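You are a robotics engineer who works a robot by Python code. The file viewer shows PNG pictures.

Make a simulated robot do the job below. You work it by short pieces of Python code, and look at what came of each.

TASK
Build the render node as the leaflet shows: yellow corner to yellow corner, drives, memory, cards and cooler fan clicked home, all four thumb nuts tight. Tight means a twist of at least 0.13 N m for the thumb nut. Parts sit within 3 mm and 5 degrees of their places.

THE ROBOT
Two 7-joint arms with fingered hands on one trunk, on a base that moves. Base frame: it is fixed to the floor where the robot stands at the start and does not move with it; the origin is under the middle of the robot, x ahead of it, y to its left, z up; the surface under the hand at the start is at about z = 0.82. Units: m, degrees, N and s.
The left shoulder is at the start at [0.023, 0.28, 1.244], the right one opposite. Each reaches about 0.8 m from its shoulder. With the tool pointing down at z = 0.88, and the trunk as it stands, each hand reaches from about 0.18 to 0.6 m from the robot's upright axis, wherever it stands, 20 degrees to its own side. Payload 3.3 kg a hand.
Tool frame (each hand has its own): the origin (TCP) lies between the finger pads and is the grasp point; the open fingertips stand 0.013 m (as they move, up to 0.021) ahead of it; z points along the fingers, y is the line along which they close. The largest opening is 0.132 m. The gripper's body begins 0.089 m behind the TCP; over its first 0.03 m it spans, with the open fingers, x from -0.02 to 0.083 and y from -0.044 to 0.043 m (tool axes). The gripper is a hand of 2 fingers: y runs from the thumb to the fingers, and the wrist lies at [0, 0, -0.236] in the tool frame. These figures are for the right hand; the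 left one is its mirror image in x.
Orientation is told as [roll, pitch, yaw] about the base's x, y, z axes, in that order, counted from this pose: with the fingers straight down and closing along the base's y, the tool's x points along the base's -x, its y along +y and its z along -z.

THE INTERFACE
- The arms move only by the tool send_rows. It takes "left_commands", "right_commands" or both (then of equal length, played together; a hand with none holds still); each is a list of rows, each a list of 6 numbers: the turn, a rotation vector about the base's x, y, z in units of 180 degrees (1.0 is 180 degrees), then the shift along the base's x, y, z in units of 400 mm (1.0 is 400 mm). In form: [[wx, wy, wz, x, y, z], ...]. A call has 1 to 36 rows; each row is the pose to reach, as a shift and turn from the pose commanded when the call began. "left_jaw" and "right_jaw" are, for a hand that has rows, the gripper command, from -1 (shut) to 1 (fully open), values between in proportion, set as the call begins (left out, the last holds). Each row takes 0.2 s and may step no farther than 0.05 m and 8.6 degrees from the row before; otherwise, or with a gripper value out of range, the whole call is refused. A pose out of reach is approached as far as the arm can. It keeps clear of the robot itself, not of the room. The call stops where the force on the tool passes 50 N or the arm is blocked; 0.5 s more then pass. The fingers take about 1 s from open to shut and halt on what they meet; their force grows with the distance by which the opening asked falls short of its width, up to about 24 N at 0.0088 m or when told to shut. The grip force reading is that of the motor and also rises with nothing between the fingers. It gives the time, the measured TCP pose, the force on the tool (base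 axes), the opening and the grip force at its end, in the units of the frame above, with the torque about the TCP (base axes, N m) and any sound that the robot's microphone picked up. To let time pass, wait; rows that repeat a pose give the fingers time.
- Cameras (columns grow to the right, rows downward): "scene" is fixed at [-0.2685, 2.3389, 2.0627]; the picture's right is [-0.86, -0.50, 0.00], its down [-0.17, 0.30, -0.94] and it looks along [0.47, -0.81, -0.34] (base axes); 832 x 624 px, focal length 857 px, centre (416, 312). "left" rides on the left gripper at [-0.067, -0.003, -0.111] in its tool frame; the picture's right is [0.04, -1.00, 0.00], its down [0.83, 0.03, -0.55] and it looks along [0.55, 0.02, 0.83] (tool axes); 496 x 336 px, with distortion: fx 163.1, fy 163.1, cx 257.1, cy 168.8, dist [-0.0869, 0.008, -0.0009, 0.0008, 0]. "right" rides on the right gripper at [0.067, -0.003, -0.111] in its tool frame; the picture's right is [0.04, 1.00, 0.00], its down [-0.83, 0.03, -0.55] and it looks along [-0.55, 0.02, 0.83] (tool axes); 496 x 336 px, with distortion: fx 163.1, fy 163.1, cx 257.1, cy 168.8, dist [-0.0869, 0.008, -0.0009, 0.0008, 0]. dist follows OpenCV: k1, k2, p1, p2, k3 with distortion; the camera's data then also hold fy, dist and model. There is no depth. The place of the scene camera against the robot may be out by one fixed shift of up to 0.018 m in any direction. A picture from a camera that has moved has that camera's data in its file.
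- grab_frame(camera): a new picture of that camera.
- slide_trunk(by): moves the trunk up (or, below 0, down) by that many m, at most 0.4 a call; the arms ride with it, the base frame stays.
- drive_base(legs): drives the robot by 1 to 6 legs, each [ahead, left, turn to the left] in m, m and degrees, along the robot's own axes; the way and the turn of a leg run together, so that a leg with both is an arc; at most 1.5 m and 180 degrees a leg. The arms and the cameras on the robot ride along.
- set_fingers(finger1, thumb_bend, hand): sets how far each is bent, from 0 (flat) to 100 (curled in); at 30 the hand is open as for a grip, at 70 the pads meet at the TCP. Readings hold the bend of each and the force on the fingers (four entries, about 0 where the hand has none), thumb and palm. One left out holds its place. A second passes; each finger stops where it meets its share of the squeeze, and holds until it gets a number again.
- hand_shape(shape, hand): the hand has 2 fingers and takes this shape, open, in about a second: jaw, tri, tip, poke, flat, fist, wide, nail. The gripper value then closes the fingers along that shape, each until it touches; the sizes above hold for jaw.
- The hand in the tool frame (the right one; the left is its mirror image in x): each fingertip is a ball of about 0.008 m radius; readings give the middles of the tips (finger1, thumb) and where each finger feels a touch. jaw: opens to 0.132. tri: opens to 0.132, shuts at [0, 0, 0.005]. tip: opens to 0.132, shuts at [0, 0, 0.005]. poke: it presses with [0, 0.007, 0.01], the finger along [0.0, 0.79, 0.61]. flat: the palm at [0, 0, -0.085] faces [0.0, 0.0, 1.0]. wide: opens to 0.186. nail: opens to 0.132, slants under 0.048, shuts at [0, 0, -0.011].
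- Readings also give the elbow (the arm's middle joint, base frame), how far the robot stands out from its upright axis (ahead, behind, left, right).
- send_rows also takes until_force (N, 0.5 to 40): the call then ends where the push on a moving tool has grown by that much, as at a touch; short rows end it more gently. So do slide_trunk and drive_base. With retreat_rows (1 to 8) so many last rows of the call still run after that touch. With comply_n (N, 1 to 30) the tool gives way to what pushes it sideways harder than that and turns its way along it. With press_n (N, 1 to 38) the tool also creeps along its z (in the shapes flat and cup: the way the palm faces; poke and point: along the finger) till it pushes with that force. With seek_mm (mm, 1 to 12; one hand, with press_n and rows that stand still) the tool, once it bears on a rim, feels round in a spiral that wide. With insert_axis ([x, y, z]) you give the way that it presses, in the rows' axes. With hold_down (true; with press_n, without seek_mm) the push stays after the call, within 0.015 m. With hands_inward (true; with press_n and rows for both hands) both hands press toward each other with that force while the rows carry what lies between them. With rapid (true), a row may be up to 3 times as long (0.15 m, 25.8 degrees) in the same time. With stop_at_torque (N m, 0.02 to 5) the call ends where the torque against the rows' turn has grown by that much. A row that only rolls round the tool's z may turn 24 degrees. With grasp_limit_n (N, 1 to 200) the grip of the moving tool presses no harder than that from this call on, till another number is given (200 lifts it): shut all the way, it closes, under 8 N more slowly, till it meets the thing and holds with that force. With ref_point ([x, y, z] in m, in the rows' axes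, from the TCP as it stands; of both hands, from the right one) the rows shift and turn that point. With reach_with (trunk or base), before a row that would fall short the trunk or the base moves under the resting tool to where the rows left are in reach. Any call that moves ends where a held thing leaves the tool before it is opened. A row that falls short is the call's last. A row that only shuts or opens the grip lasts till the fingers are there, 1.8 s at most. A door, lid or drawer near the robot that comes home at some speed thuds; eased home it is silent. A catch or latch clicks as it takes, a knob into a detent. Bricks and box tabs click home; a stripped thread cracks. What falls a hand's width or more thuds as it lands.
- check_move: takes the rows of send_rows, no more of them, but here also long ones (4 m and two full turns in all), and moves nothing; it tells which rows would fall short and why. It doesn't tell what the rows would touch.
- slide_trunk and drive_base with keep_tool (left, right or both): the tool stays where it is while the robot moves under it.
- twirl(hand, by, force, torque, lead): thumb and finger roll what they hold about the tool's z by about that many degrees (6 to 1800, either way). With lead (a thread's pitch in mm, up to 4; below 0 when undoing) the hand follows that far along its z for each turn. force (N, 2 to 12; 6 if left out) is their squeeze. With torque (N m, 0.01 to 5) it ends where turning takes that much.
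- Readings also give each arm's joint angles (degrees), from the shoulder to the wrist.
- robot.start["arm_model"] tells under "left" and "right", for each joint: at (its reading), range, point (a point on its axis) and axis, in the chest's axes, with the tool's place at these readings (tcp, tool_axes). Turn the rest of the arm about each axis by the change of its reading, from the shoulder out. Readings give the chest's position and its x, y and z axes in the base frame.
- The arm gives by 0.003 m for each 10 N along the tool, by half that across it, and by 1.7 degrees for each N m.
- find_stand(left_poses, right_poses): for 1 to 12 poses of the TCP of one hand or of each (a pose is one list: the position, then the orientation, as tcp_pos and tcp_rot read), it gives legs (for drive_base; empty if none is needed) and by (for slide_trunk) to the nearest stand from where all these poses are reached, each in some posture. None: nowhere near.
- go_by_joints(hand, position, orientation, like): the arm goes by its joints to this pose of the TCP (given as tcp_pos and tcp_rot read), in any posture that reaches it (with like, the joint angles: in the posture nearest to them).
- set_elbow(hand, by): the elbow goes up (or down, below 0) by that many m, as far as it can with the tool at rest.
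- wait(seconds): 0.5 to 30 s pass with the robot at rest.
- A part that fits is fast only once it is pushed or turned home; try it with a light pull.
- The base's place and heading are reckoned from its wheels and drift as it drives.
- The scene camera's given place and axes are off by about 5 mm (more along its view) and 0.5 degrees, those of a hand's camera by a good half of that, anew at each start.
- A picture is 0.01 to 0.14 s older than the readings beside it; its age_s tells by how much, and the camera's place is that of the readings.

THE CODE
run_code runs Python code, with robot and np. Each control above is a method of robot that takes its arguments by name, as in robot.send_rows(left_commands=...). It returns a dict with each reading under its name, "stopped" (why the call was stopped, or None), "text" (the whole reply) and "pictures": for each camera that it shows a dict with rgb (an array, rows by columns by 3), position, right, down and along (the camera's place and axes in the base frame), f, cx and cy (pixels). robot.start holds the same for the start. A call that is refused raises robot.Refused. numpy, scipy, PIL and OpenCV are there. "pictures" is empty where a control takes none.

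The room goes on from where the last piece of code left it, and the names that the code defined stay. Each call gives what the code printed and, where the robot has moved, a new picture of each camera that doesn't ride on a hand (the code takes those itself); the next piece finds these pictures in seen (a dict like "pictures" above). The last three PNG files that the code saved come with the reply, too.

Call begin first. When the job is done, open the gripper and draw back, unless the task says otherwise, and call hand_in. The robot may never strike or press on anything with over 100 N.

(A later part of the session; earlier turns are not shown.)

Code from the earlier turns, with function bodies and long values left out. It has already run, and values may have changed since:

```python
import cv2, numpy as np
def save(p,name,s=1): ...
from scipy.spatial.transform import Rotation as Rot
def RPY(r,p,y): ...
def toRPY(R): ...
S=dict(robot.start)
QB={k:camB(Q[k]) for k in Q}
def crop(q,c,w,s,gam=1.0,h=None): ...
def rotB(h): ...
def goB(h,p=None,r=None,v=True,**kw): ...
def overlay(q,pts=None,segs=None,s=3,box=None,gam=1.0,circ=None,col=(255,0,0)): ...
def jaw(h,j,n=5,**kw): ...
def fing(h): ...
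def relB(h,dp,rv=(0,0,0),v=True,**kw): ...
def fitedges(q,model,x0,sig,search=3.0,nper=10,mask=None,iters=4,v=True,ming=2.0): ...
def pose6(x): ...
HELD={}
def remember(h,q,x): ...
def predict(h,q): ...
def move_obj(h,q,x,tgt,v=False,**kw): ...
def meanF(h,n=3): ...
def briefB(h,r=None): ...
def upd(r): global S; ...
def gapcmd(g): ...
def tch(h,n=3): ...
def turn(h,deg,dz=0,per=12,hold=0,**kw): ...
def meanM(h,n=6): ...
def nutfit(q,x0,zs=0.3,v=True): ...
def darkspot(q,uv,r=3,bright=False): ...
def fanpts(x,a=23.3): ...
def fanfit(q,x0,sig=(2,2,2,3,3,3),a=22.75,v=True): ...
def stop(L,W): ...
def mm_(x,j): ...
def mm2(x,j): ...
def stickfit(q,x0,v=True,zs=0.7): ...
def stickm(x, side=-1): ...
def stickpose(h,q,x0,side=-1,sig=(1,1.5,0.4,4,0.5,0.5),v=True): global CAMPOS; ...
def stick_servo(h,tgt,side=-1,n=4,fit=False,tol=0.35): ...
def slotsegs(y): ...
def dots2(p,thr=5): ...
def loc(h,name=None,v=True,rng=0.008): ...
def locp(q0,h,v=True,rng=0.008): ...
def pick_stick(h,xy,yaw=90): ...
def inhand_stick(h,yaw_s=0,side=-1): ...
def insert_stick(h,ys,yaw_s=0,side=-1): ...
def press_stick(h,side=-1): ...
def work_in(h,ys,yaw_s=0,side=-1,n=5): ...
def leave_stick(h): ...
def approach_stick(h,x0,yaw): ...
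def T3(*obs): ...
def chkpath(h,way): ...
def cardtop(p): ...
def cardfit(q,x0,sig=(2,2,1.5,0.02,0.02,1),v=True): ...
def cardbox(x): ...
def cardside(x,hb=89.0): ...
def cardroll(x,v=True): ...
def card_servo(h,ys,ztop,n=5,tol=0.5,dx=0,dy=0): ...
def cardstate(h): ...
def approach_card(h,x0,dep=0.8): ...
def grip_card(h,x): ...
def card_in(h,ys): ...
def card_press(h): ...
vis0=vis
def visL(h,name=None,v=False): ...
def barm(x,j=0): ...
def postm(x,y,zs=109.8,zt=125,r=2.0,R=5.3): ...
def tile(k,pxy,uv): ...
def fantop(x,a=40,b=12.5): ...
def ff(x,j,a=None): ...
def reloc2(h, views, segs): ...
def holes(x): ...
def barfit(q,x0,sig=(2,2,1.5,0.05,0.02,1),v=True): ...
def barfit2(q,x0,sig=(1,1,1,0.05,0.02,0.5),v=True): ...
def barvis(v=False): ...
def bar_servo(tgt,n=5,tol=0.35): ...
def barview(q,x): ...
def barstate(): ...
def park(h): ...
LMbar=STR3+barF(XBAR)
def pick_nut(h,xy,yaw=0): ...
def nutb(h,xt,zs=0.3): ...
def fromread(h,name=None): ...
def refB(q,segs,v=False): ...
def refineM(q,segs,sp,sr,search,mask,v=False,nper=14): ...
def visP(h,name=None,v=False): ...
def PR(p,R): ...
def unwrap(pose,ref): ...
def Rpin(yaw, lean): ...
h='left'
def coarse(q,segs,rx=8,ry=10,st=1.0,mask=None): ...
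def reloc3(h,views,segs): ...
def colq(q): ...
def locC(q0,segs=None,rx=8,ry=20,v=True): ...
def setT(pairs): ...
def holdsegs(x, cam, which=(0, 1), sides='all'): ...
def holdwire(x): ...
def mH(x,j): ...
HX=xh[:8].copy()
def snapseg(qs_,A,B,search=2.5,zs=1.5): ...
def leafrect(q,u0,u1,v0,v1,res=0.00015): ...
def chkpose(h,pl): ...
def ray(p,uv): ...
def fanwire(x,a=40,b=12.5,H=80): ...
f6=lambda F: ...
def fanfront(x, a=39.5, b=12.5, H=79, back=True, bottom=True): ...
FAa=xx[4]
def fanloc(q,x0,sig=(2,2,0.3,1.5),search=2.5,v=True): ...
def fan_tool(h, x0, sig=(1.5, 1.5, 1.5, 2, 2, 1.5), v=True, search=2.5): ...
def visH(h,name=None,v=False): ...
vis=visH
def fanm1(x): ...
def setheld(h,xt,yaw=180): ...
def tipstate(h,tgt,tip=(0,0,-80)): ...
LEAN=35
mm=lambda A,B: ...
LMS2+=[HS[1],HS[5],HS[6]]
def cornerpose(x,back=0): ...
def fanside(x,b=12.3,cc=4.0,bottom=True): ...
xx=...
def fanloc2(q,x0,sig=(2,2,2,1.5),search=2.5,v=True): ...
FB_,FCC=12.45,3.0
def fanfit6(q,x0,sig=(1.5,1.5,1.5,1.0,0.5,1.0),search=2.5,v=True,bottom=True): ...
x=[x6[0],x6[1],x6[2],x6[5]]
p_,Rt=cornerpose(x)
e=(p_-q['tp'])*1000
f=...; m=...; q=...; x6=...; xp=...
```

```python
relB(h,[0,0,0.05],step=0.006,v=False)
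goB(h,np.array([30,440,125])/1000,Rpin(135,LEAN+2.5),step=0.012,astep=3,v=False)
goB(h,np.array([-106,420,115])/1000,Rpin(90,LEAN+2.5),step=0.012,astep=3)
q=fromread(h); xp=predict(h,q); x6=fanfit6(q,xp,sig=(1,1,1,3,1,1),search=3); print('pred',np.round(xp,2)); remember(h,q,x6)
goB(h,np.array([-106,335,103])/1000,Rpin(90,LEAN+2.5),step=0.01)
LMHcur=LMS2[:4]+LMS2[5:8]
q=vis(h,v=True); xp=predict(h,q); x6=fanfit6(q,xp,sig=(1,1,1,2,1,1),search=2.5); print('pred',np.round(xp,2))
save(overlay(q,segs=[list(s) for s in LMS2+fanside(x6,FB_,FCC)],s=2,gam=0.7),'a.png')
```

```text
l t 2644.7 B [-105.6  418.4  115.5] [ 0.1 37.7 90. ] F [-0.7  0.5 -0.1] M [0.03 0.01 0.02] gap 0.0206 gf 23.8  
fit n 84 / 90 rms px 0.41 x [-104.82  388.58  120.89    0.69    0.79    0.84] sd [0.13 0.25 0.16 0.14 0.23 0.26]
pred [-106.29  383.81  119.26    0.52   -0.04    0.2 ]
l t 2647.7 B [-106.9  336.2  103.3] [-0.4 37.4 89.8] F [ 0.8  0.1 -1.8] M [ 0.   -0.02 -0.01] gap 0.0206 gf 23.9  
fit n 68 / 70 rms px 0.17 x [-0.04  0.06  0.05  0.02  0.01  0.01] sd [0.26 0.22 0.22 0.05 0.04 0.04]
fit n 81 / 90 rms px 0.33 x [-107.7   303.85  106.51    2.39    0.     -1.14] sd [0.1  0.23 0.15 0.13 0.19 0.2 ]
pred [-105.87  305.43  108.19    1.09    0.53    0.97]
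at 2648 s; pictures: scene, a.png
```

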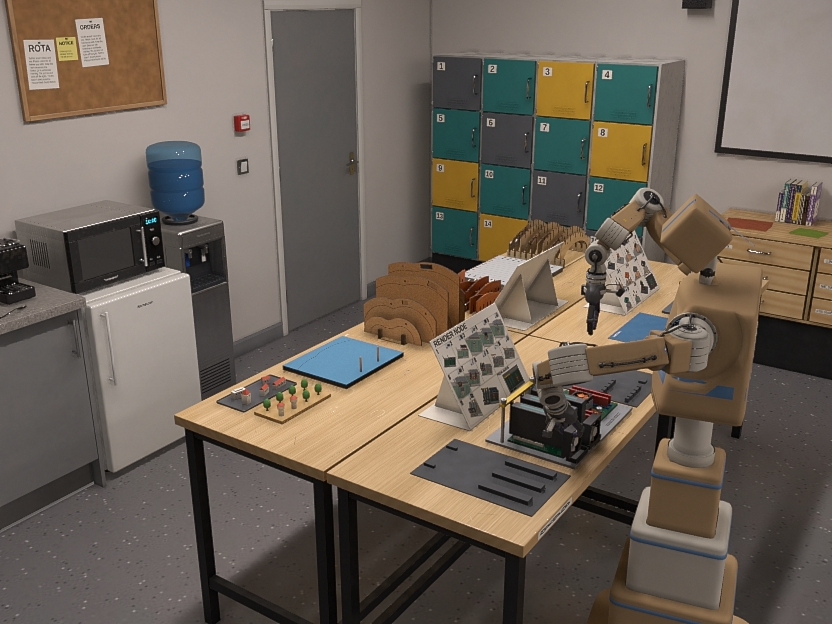

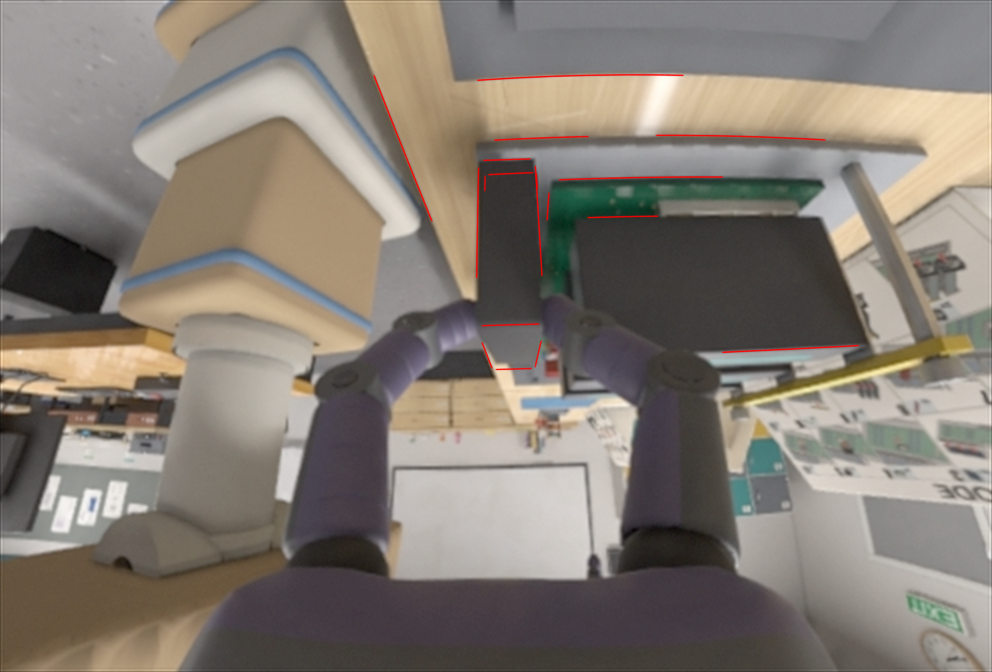

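```python
q0=fromread(h); corr=rotB(h).T@q0['tR']
tRc=RPY(-0.1,34.6,169.8)@corr; HELD[h]=(np.array([29.8,-0.2,17.67])/1000,tRc.T@pose6([0,0,0,3.49,-0.2,80.18])[1]); HELD2=HELD[h]
q=vis(h); xp=predict(h,q); print(np.round(xp,2))
save(np.hstack([overlay(q,segs=[list(s) for s in fanside(xp,FB_,FCC)],s=8,gam=0.6,box=(221,70,70,120)),overlay(q,s=8,gam=0.6,box=(221,70,70,120))]),'a.png')
```

```text
[-107.44  300.6   106.41    0.81   -0.52    0.48]
at 2648 s; pictures: a.png
```

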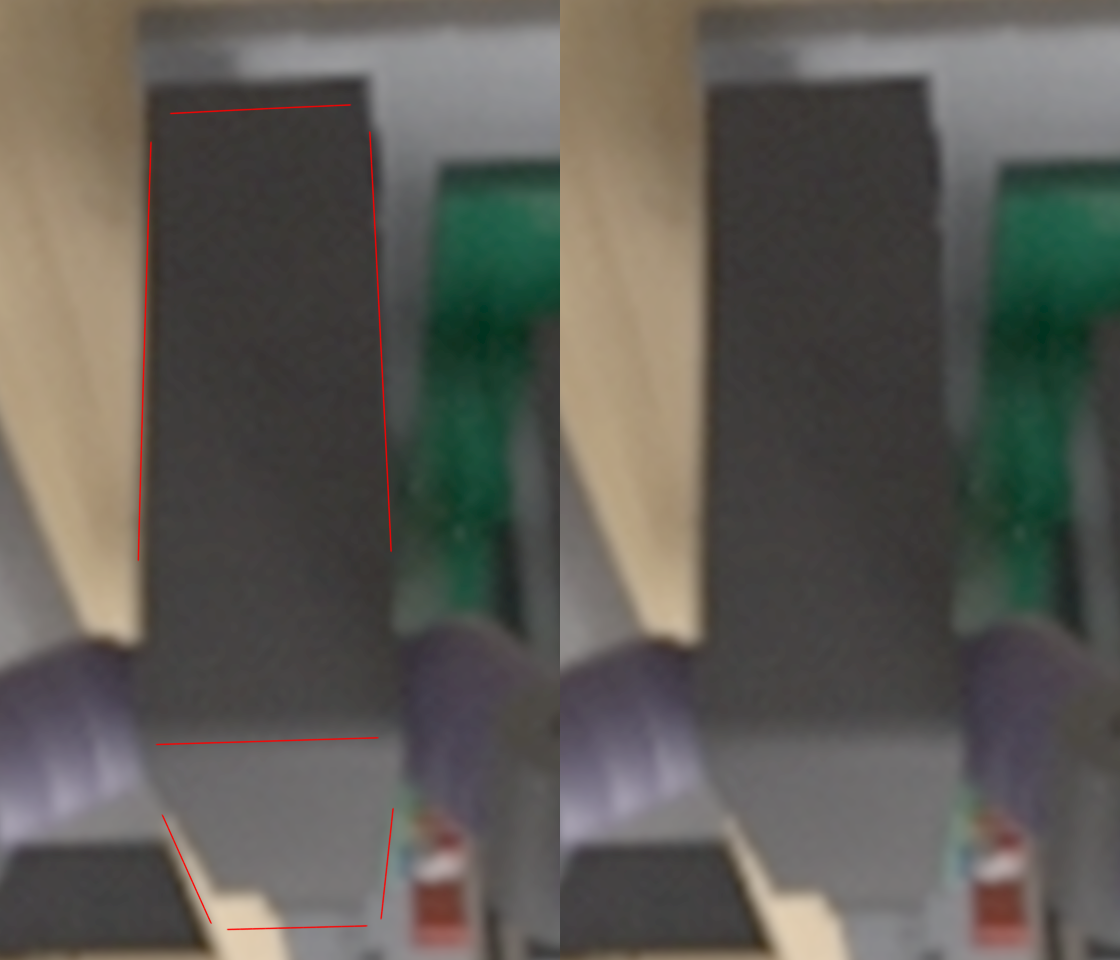

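```python
PIV=np.array([0,31.5,-8.5])/1000
def swiv(xp,ang,d=(0,0,0),pitch=0,yaw=0):
    c,R=pose6(xp); piv=c+R@PIV; R2=R@Rot.from_euler('xyz',[ang,pitch,yaw],degrees=True).as_matrix()
    return np.r_[(piv-R2@PIV)*1000+R@np.array(d),Rot.from_matrix(R2).as_euler('xyz',degrees=True)]
def fanside2(x,useb=True):
    L=fanside(x,FB_,FCC); c,R=pose6(x); P_=lambda u,v,w:c+R@np.array([u,v,w])/1000
    return [L[0],L[1],L[2],L[3],(P_(-FB_+1,-40+FCC*0.87,0),P_(-3,-40+FCC*0.87,0))]+([L[8]] if useb else [])
def fitswiv(q,a0=0,search=4,useb=True,v=True):
    xp=predict(h,q); z=fitedges(q,lambda z:fanside2(swiv(xp,z[0],(z[1],0,0),z[2]),useb),[a0,0,0],[3,0.2,0.2],search=search,v=v,nper=12)
    return swiv(xp,z[0],(z[1],0,0),z[2])
x6=fitswiv(q,3.5); print(np.round(x6,2)); remember(h,q,x6)
save(np.hstack([overlay(q,segs=[list(s) for s in fanside(x6,FB_,FCC)],s=8,gam=0.6,box=(221,70,70,120)),overlay(q,s=8,gam=0.6,box=(221,70,70,120))]),'a.png')
```

```text
fit n 60 / 72 rms px 0.13 x [4.18 0.26 0.14] sd [0.07 0.1  0.14]
[-107.14  300.1   104.09    4.99   -0.38    0.48]
at 2648 s; pictures: a.png
```

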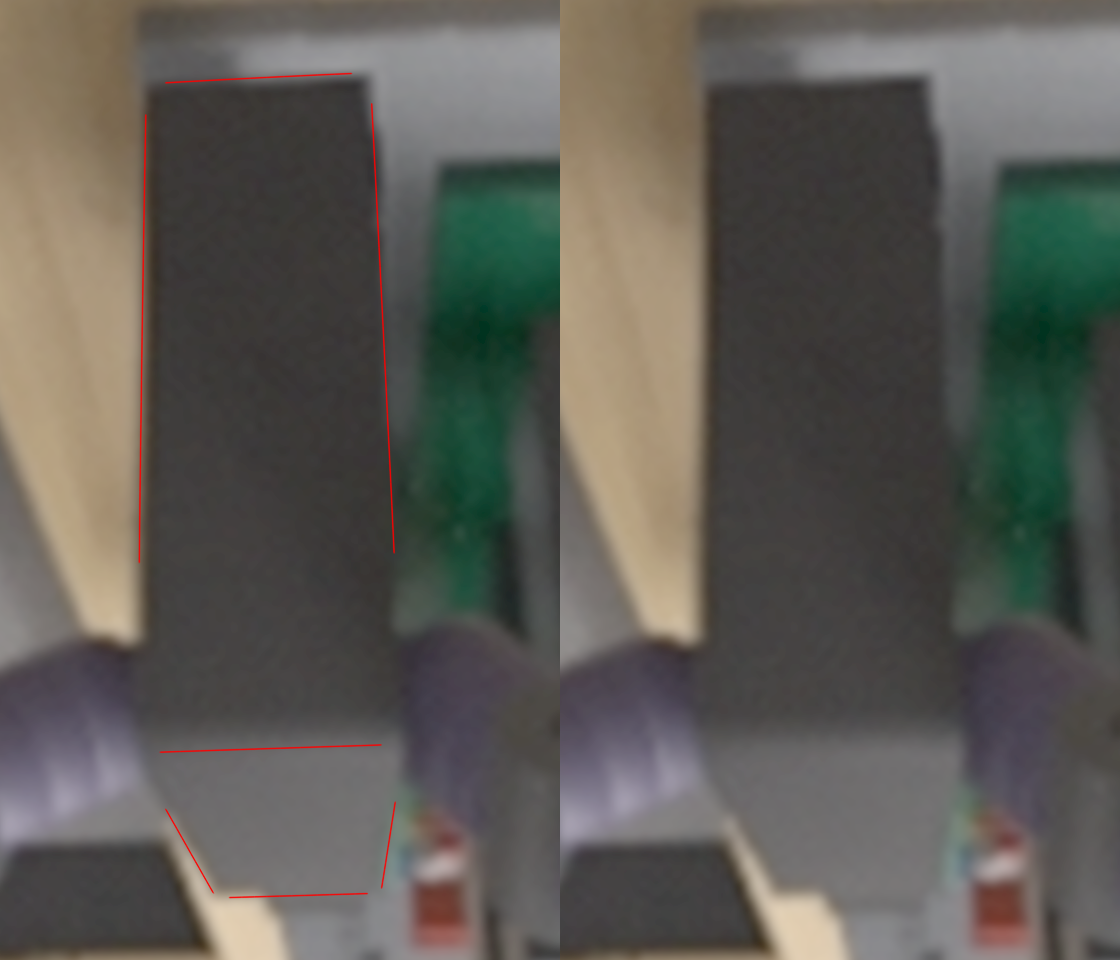

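```python
def fan2state(useb=True,search=3):
    q=vis(h); x=fitswiv(q,0,search=search,useb=useb,v=False); remember(h,q,x); c,R=pose6(x)
    b=c*1000+R@[0,0,-80]; print(' t',S['t'],'top',np.round(x,2),'bottom',np.round(b,2),'tcp',np.round(q['tp']*1000,1),'lean',round(toRPY(q['tR'])[1],1)); return q,x,b
move_obj(h,q,x6,[HX[0],285,100,0.8,0,0],step=0.005,astep=1.0,hold=1)
q,x,b=fan2state()
move_obj(h,q,x,[HX[0],258.9,97,0.8,0,0],step=0.005,astep=1.0,hold=1,until_force=2.5)
q,x,b=fan2state()
move_obj(h,q,x,[HX[0],258.9,91,0.8,0,0],step=0.002,astep=1.0,hold=1,until_force=2.5)
q,x,b=fan2state()
save(np.hstack([overlay(q,segs=[list(s) for s in fanside(x,FB_,FCC)]+holdwire(HX)[4:],s=8,gam=0.6,box=(221,70,70,120)),overlay(q,s=8,gam=0.6,box=(221,70,70,120))]),'a.png')
save(overlay(q,segs=[list(s) for s in LMS2],s=2,gam=0.7),'b.png')
```

```text
t 2649.1 top [-105.72  286.49  100.09    1.34   -0.02    0.03] bottom [-105.7   288.35   20.12] tcp [-105.8  321.3   96.2] lean 41.3
 t 2650.9 top [-107.3   258.93   96.73    1.08   -0.06   -0.08] bottom [-107.22  260.44   16.75] tcp [-107.4  293.7   92.7] lean 41.7
 t 2651.9 top [-105.68  257.56   91.68    0.41    0.16   -0.09] bottom [-105.9   258.13   11.69] tcp [-105.7  292.3   87.2] lean 42.4
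at 2652 s; pictures: scene, a.png, b.png
```

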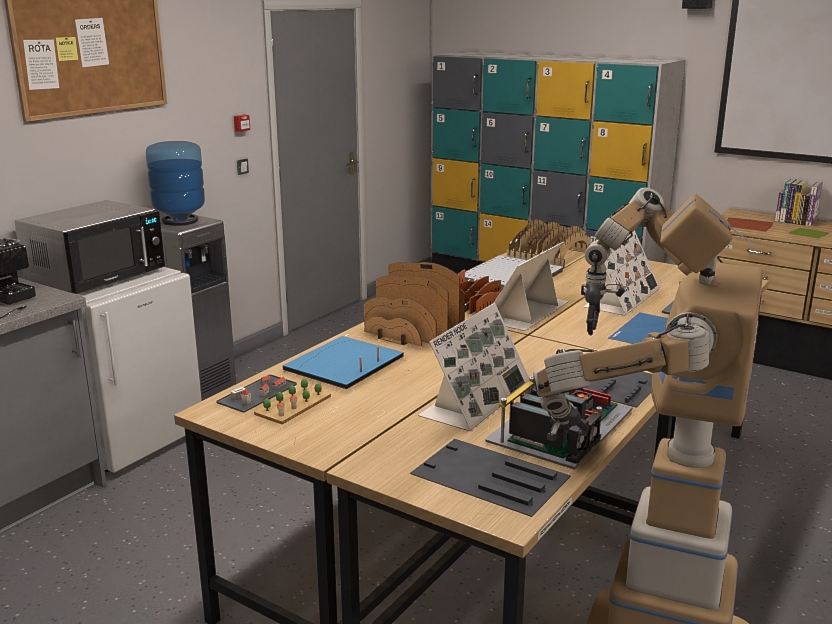

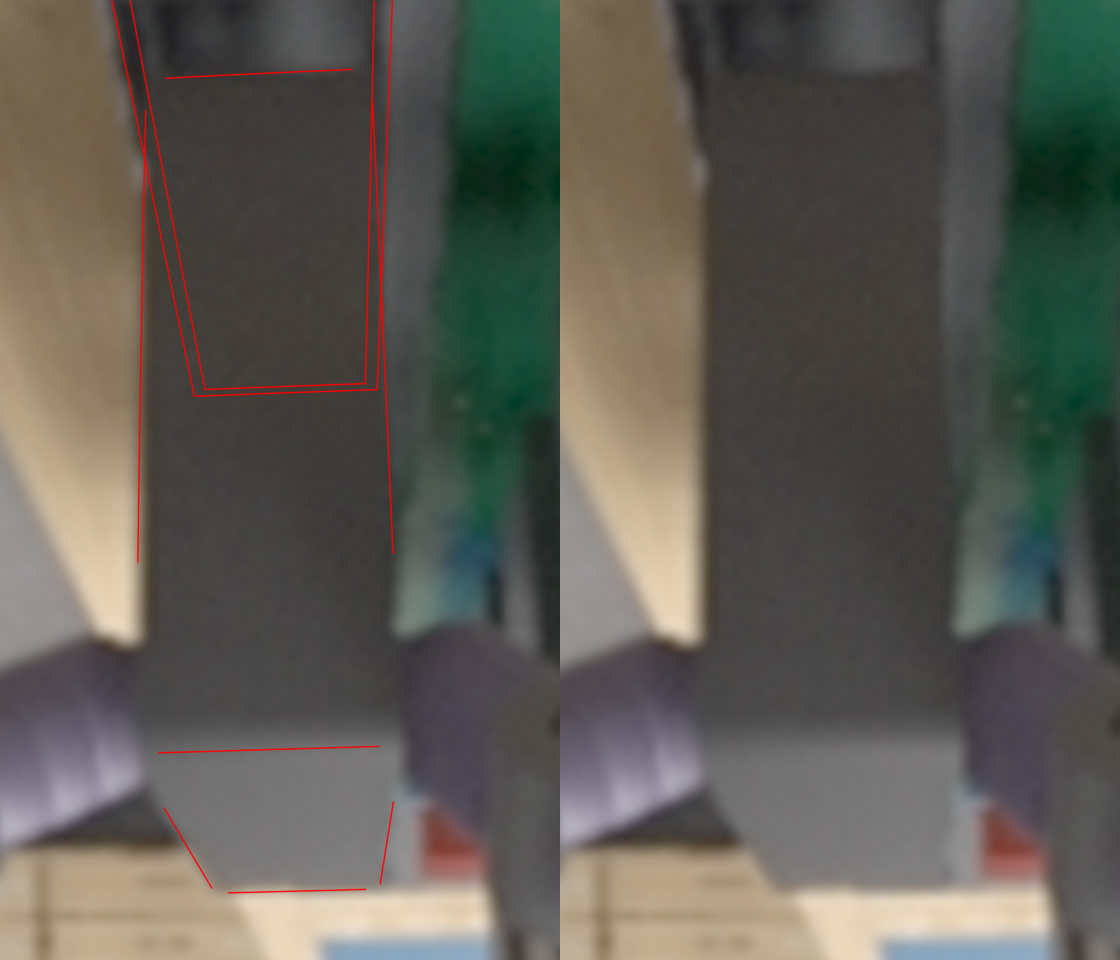

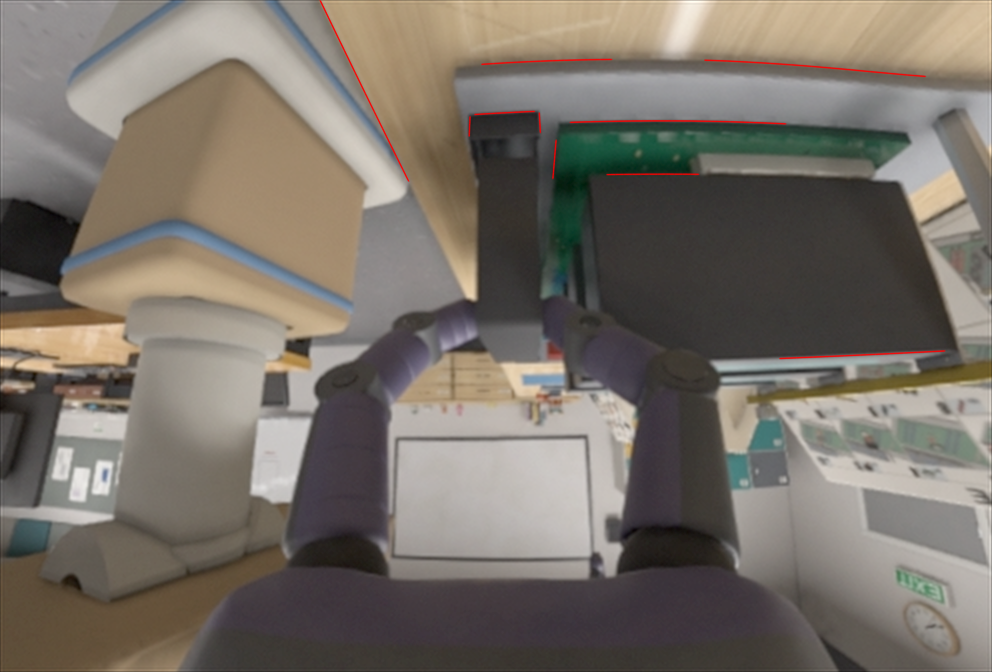

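```python
LMHcur=LMS2[1:]
tg=np.array([HX[0],259.2])
for i in range(4):
    q,x,b=fan2state(); e=tg-b[:2]
    if np.abs(e).max()<0.45: break
    relB(h,np.r_[e*0.9,0]/1000,v=False,hold=1)
for k in range(6):
    e=np.clip(tg-b[:2],-0.8,0.8)*0.7
    relB(h,[e[0]/1000,e[1]/1000,-0.004],step=0.0008,until_force=2.2,v=False); st=S['stopped']
    q,x,b=fan2state(useb=b[2]>9); print('   F',meanF(h,4),'STOP' if st else '')
    if st or abs(x[3]-0.8)>2: break
save(np.hstack([overlay(q,segs=[list(s) for s in fanside(x,FB_,FCC)]+holdwire(HX)[4:],s=7,gam=0.6,box=(221,50,70,140)),overlay(q,s=7,gam=0.6,box=(221,50,70,140))]),'a.png')
```

```text
t 2651.9 top [-105.42  257.43   91.72    0.4     0.18   -0.05] bottom [-105.67  257.99   11.72] tcp [-105.5  292.1   87.3] lean 42.4
 t 2652.4 top [-106.52  258.69   91.64    0.83    0.18   -0.  ] bottom [-106.77  259.85   11.65] tcp [-106.8  293.5   87.4] lean 42.3
 t 2652.9 top [-105.48  257.97   91.29    0.61    0.27    0.02] bottom [-105.85  258.83   11.29] tcp [-105.8  292.7   87. ] lean 42.3
 t 2653.4 top [-105.59  257.98   91.33    0.76    0.36   -0.01] bottom [-106.09  259.04   11.34] tcp [-105.9  292.7   87.1] lean 42.3
 t 2655.0 top [-106.65  258.07   86.54    0.6     0.38    0.02] bottom [-107.17  258.92    6.55] tcp [-107.1  292.8   82.2] lean 42.2
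   F [ 0.19 -0.13 -0.66] 
 t 2657.6 top [-105.74  258.27   83.98    0.      0.53   -0.13] bottom [-106.48  258.27    3.98] tcp [-106.1  292.9   79.3] lean 42.5
   F [-0.01  0.27 -0.72] 
 t 2659.9 top [-106.5   258.57   80.86    0.12    0.34   -0.  ] bottom [-106.97  258.74    0.86] tcp [-106.8  293.2   76.3] lean 42.3
   F [ 0.33 -0.26 -0.78] 
 t 2662.5 top [-105.58  259.48   76.12   -0.73    0.51   -0.05] bottom [-106.3   258.46   -3.87] tcp [-105.9  294.    71.1] lean 42.3
   F [ 0.02 -0.08 -1.36] 
 t 2665.1 top [-105.62  260.06   73.89   -0.85    0.45   -0.06] bottom [-106.25  258.87   -6.1 ] tcp [-105.9  294.6   68.7] lean 42.3
   F [-0.07 -0.35 -0.59] 
 t 2667.3 top [-105.68  261.07   72.46   -1.72    0.42   -0.09] bottom [-106.27  258.66   -7.5 ] tcp [-105.9  295.4   66.8] lean 42.3
   F [ 0.03 -0.47  0.14] STOP
at 2668 s; pictures: scene, a.png
```

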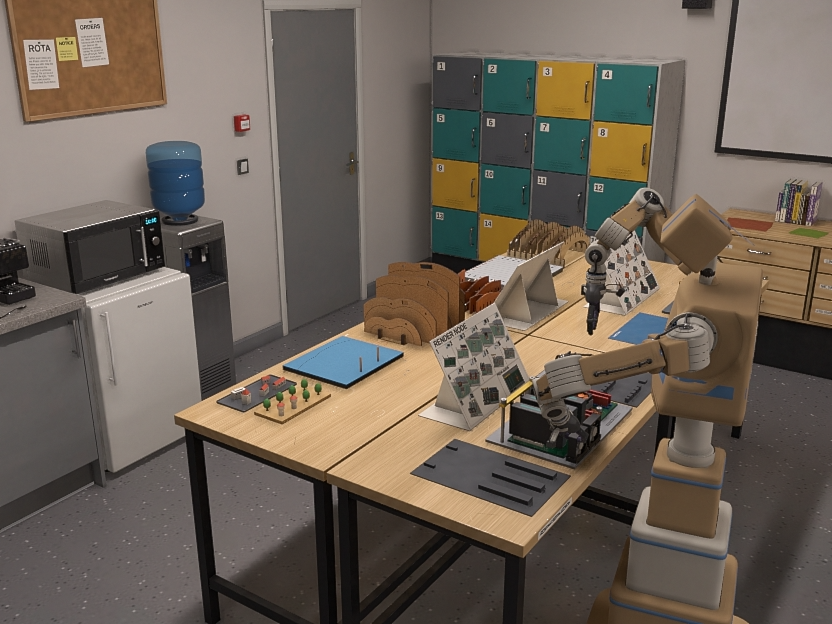

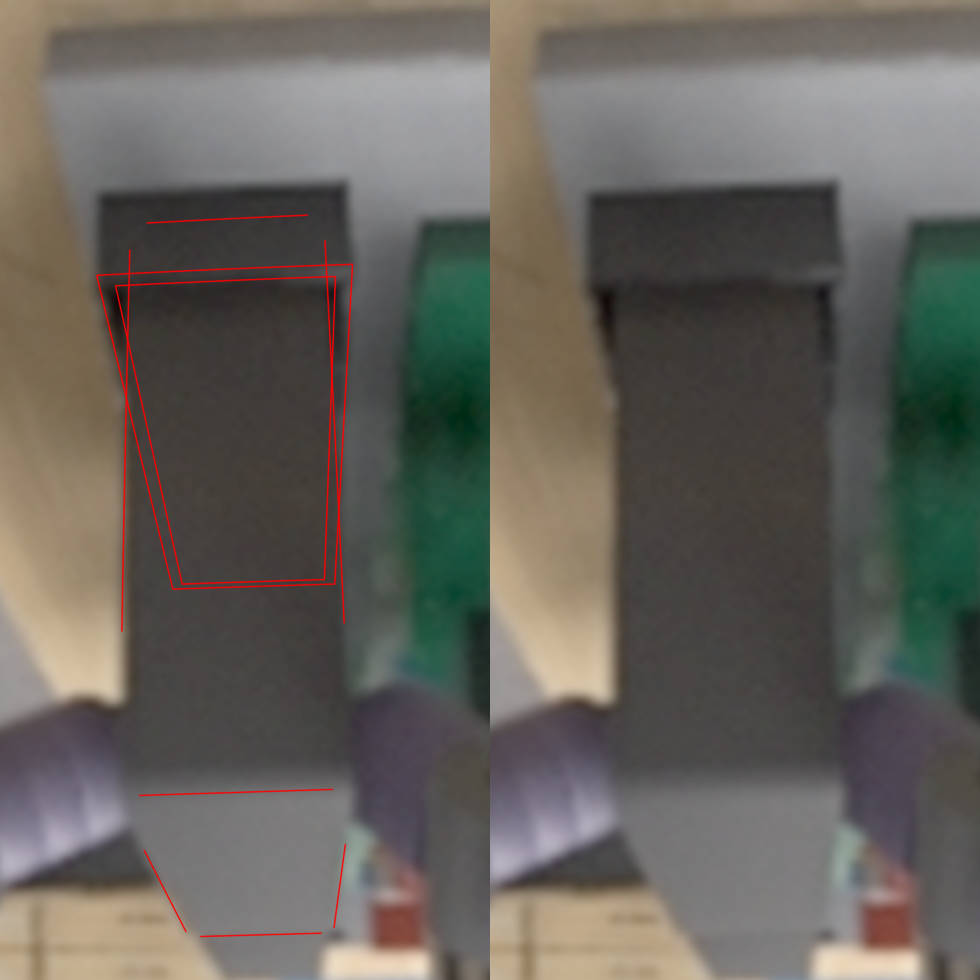

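```python
relB(h,[0,-0.0018,0],step=0.0006,until_force=3); q,x,b=fan2state(useb=False); print(meanF(h,4))
relB(h,[0,0,-0.003],step=0.0006,until_force=2.2); q,x,b=fan2state(useb=False); print(meanF(h,4))
jaw(h,gapcmd(0.040),n=5); fing(h); print(meanF(h,4))
relB(h,-rotB(h)[:,2]*0.02+np.array([0,0.004,0]),step=0.003,until_force=3)
relB(h,-rotB(h)[:,2]*0.03,step=0.008)
LMHcur=LMS2; q=vis(h,'FAN2',v=True)
nom=[HX[0],HX[2],72,0,0,0]
save(np.hstack([overlay(q,segs=fanwire(nom,40,12.5,80),s=7,gam=0.6,box=(221,50,70,130)),overlay(q,s=7,gam=0.6,box=(221,50,70,130))]),'a.png')
```

```text
l t 2669.1 B [-105.7  294.2   67.1] [ 0.6 42.2 90. ] F [-0.3  0.2 -0.6] M [ 0.02 -0.02  0.  ] gap 0.0213 gf 23.9  
 t 2669.1 top [-105.46  258.77   71.55    0.15    0.23   -0.02] bottom [-105.77  258.98   -8.45] tcp [-105.6  293.4   67. ] lean 42.3
[-0.12  0.07 -0.83]
l t 2671.6 B [-105.7  292.1   67.9] [ 0.6 42.4 90. ] F [-0.2  0.8 -1.2] M [ 0.05 -0.02 -0.01] gap 0.0212 gf 24.6 STOP stopped in row 5 (left hand): the force on the tool changed by as much as was asked; the commanded pose now li 
 t 2671.6 top [-105.45  258.19   71.43    0.29    0.3    -0.03] bottom [-105.86  258.59   -8.57] tcp [-105.5  292.9   66.9] lean 42.3
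[ 0.08  0.28 -0.04]
2674.2 jaw gap 0.0411 gf 0.1 tips [[-0.3, 27.6, 5.2], [0.3, -28.4, 4.5]] bend [58.0, 57.0] ff [0.0, 0.0, 0.1, 0.0, 0.1, 0.0] {}
[ 0.09 -0.09  0.18]
l t 2677.0 B [-105.3  310.7   80.1] [ 0.5 42.4 89.9] F [-1.   0.3  0.2] M [-0.    0.02  0.  ] gap 0.0408 gf 0.1  
l t 2678.2 B [-105.4  331.1  104.3] [ 0.5 42.4 89.9] F [-0.6 -0.5 -0.1] M [-0.    0.02  0.03] gap 0.0408 gf 0.0  
fit n 106 / 110 rms px 0.18 x [-0.05  0.05  0.06  0.02  0.01  0.01] sd [0.19 0.2  0.18 0.05 0.04 0.03]
at 2678 s; pictures: scene, a.png
```

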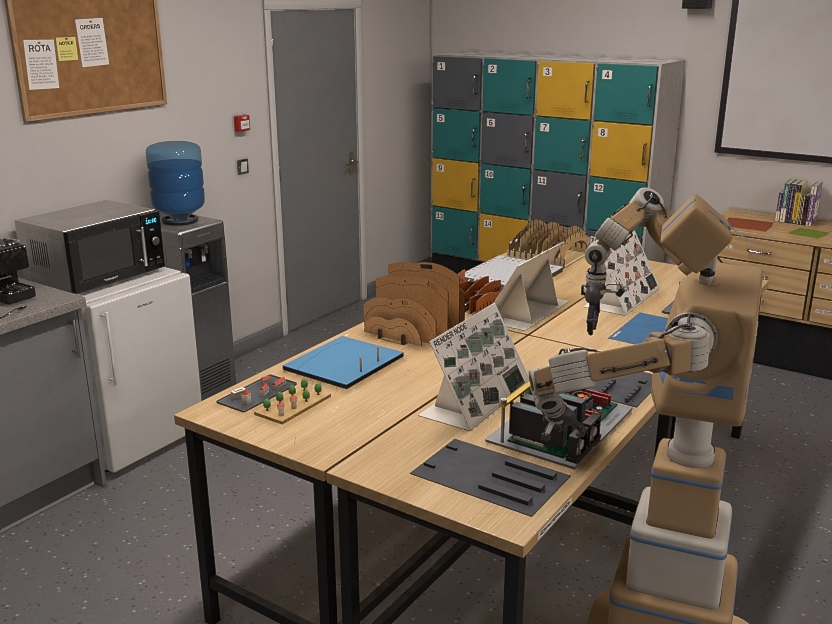

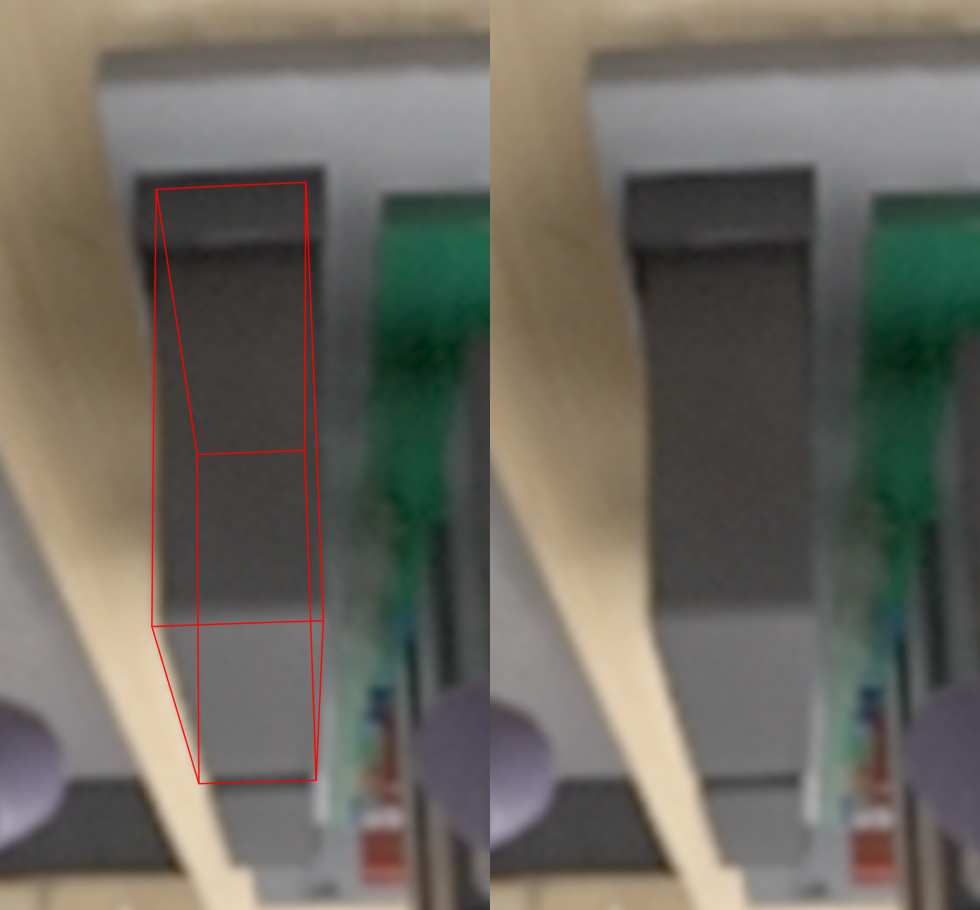

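```python
goB(h,np.array([-106,370,170])/1000,Rpin(90,20),step=0.02); jaw(h,1,n=3)
goB(h,np.array([-106,300,190])/1000,[0,0,120],step=0.02,v=False)
goB(h,np.array([-135,212,130])/1000,[0,0,180],step=0.02)
q0=fromread(h); q=locC(q0,rx=3,ry=3); QB['END1']=q
for yy in (HX[1],HX[2]):
    x=fitedges(q,lambda x:fanfront(x,FAa,12.5,80,bottom=False)[:1]+fanfront(x,FAa,12.5,80,bottom=False)[3:4]+fanfront(x,FAa-0.8,12.5,80,bottom=False)[4:],[HX[0],yy,72,0,0,0],[1.5,1.5,1.0,0.7,0.5,1],search=1.5)
save(np.vstack([overlay(q,segs=fanwire([HX[0],HX[1],72,0,0,0],FAa,12.5,80)+fanwire([HX[0],HX[2],72,0,0,0],FAa,12.5,80),s=5,gam=0.6,box=(136,110,240,90)),overlay(q,s=5,gam=0.6,box=(136,110,240,90))]),'a.png')
goB(h,np.array([-100,200,200])/1000,[0,0,180],step=0.02,v=False)
print(chkpath(h,[([0,150,200],-90),([20,60,200],-180)]))
```

```text
l t 2680.1 B [-107.   369.9  169.1] [-0.1 20.  90.1] F [ 0.  -1.4 -0.5] M [0.01 0.01 0.01] gap 0.0408 gf 0.0  
l t 2687.0 B [-135.   212.5  129.4] [  -0.1    0.1 -179.9] F [ 0.5 -0.1 -0.9] M [-0.03  0.01  0.02] gap 0.1314 gf 0.0  
  coarse [[981.6, 1.5, 0.0], [980.3, 0.0, 0.0], [971.7, 3.0, 0.0]]
fit n 120 / 120 rms px 0.13 x [ 0.06  0.36 -0.13  0.09 -0.01  0.  ] sd [0.41 0.25 0.33 0.07 0.09 0.06]
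fit n 40 / 40 rms px 0.3 x [-106.05  164.19   71.44    0.95   -2.25    0.86] sd [0.44 0.18 0.77 0.8  1.   0.47]
fit n 37 / 40 rms px 0.21 x [-106.08  260.11   70.51   -2.     -0.91   -0.04] sd [0.51 0.16 0.94 1.1  0.85 0.57]
12 left hand would fall short: row 2, 3, 4, 5, 6, 7, 8, 9, 10, 11, 12 (row 2: the arm would meet the robot's body; short by 0.009 m and 7.0 degrees; no clear posture reaches the last pose from here; it does with the base 0.0 m ahead and -0.2 to the left; with reach_with the robot looks for a place from which the rows are in reach)

False
at 2688 s; pictures: scene, a.png
```

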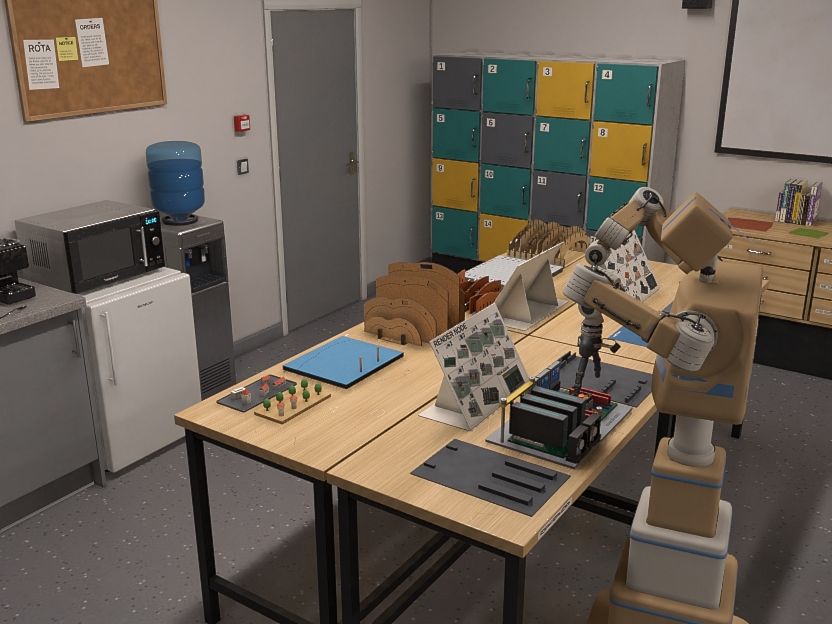

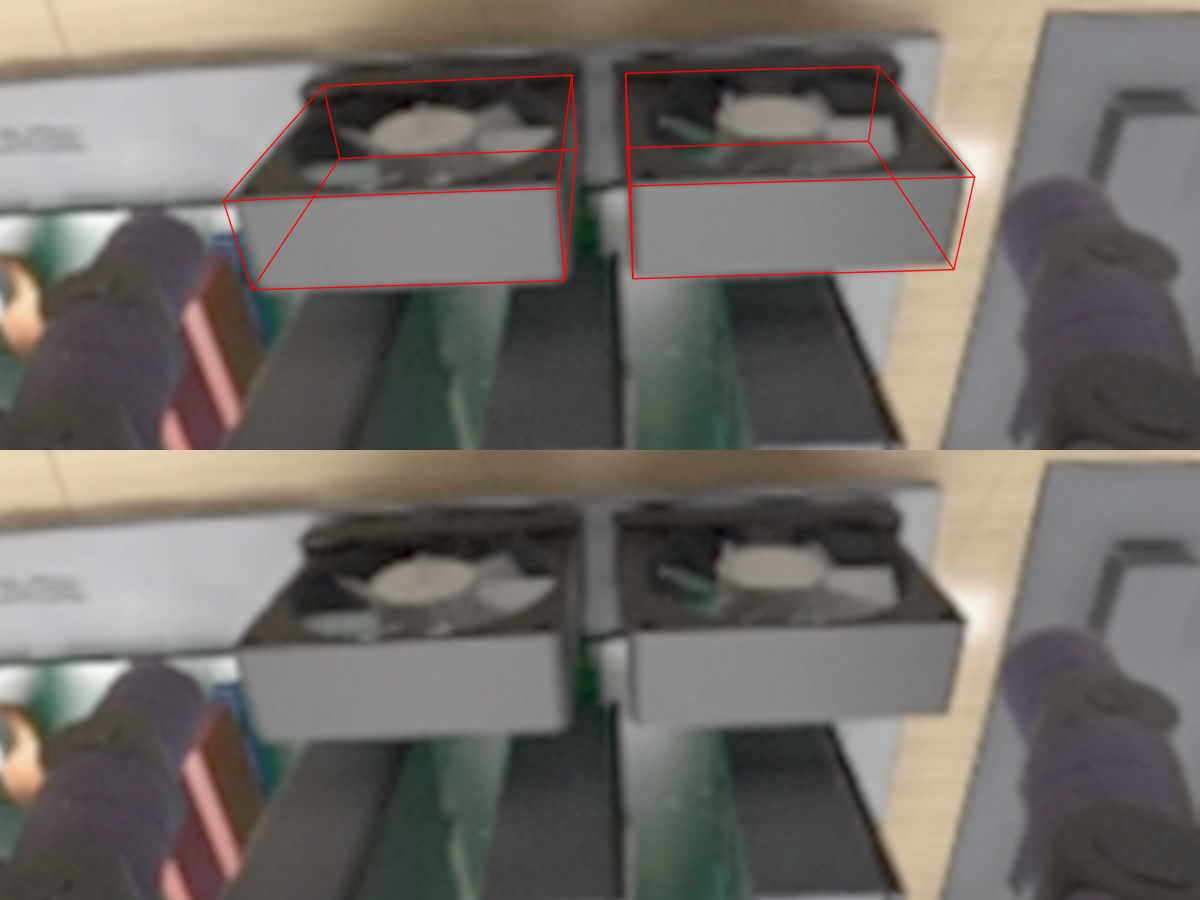

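```python
goB(h,np.array([-90,300,230])/1000,[0,0,150],step=0.02,v=False); turn(h,-70,per=15); turn(h,-70,per=15); park('left')
h='right'; vis=vis0; jaw(h,1,n=4)
print(chkpath(h,[([0,-20,200],-10)]))
goB(h,np.array([10,-10,200])/1000,[0,0,0],step=0.025); q=vis0(h,'END2',v=True)
goB(h,np.array([60,0,150])/1000,[0,0,0],step=0.025); q2=vis0(h,'END3',v=True)
save(overlay(q,segs=[list(s) for s in LMbar],s=2.6,gam=0.8,box=(0,0,496,260)),'a.png'); save(overlay(q2,s=2.6,gam=0.8,box=(0,0,496,260)),'b.png')
```

```text
3 every row is in reach
right fingertips at the last pose, as now bent (base frame): [[0.499, 0.011, 1.036], [0.492, -0.138, 1.037]]
True
r t 2698.3 B [ 12.8 -11.6 198.9] [-0.1  0.2 -0.2] F [-0.1  0.2  0.3] M [-0.01  0.03  0.03] gap 0.1318 gf 0.1  
pnp n 10 / 20 rms 0.245 dC mm [0.48 1.3  1.6 ] drot [ 0.   -0.12  0.16]
r t 2699.5 B [ 57.    4.3 151.9] [ 0.1 -0.1  0.2] F [-0.9  0.1  0.8] M [-0.01 -0.   -0.01] gap 0.1318 gf 0.1  
pnp n 17 / 24 rms 0.155 dC mm [-0.63  1.4   2.47] drot [ 0.02 -0.14  0.16]
at 2700 s; pictures: scene, a.png, b.png
```

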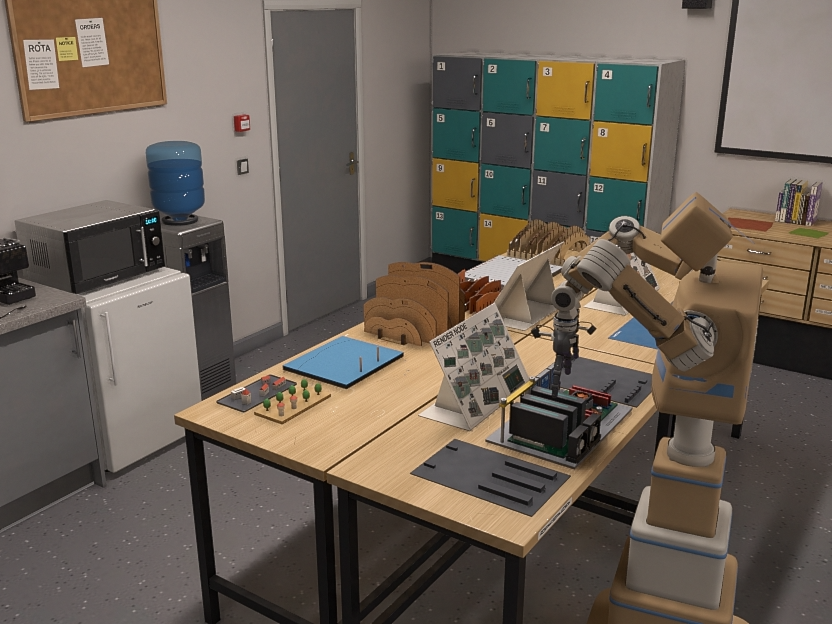

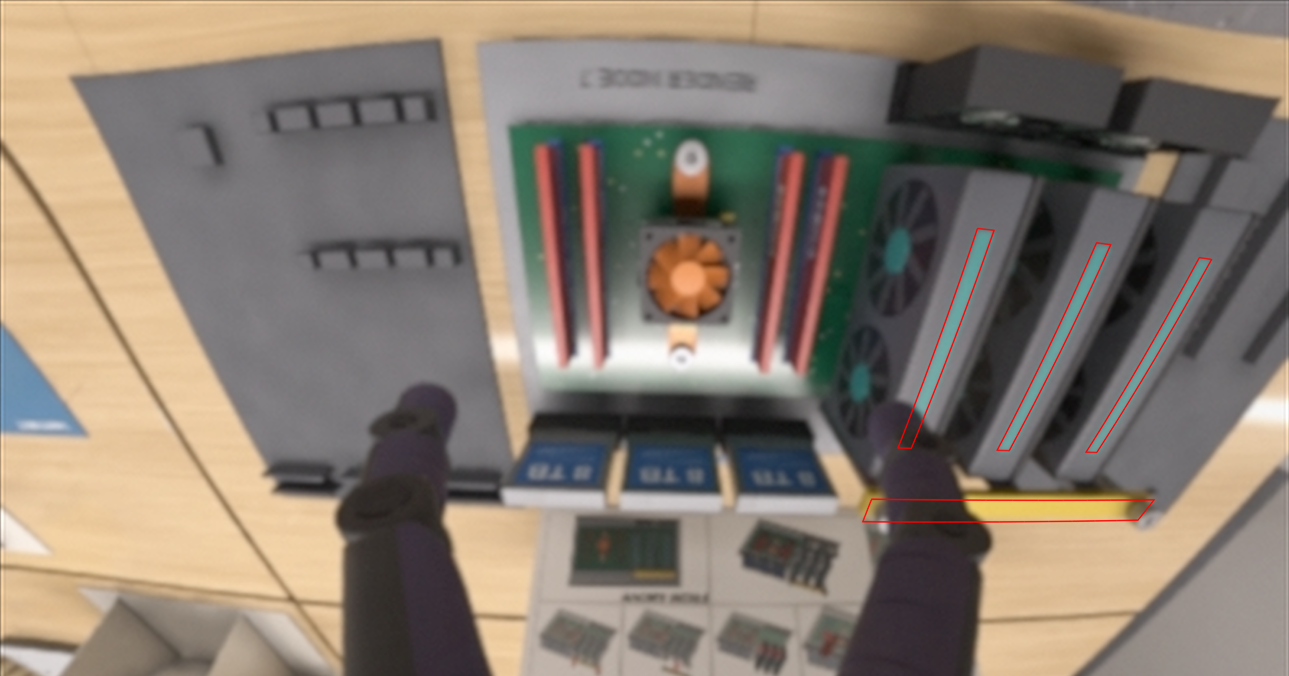

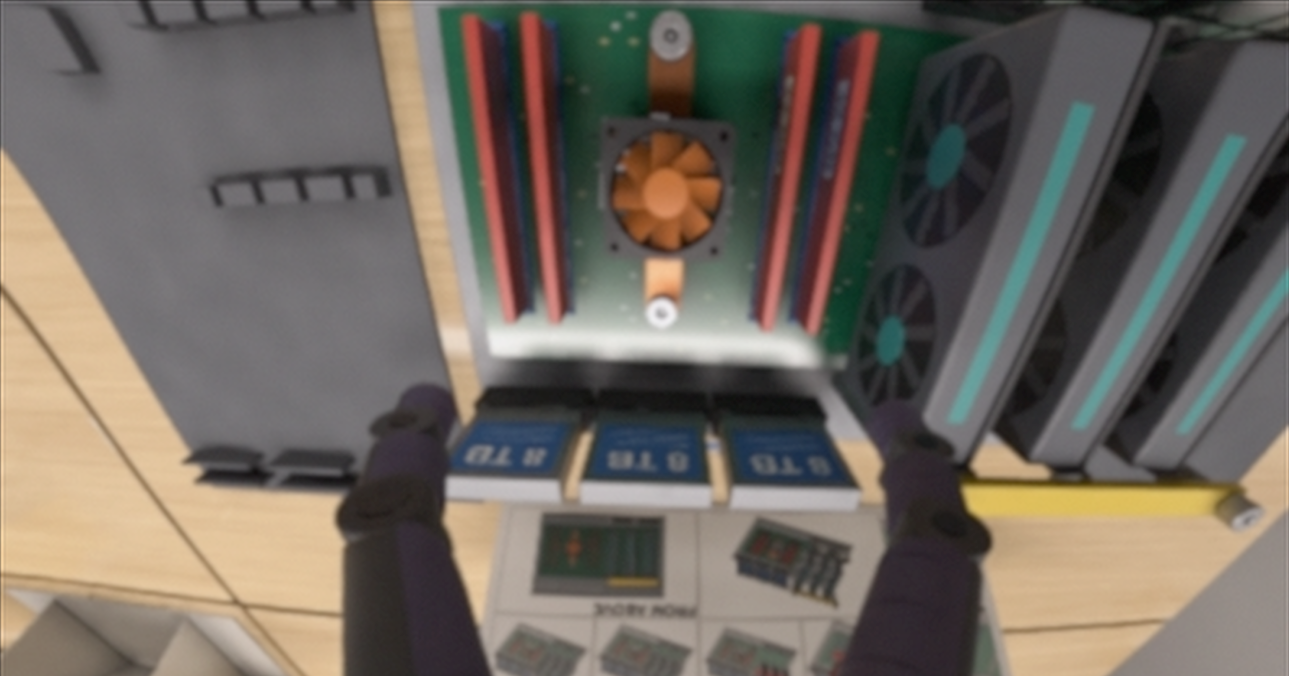

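```python
relB('right',[0,0,0.05],v=False); park('right')
r=upd(robot.drive_base(legs=[[-0.1,0.0,0.0]])); print(r['stopped'],r['robot x, y, heading'])
r=upd(robot.wait(seconds=3)); briefB('left'); briefB('right')
sc=robot.grab_frame(camera='scene')['pictures']['scene']
save(crop(sc,(540,415),280,4,h=210),'a.png')
```

```text
None [0.0145, 0.1241, 7.4]
l t 2707.6 B [-207.4  397.5  290.4] [-0.  -0.1 12.1] F [ 0.1  0.3 -0.2] M [0.05 0.   0.  ] gap 0.1314 gf 0.0  
r t 2707.6 B [-125.1    7.4  285.6] [-0.4  0.1 11.6] F [-1.3 -0.4 -0.2] M [-0.02  0.03 -0.04] gap 0.1318 gf 0.0
at 2708 s; pictures: scene, a.png
```

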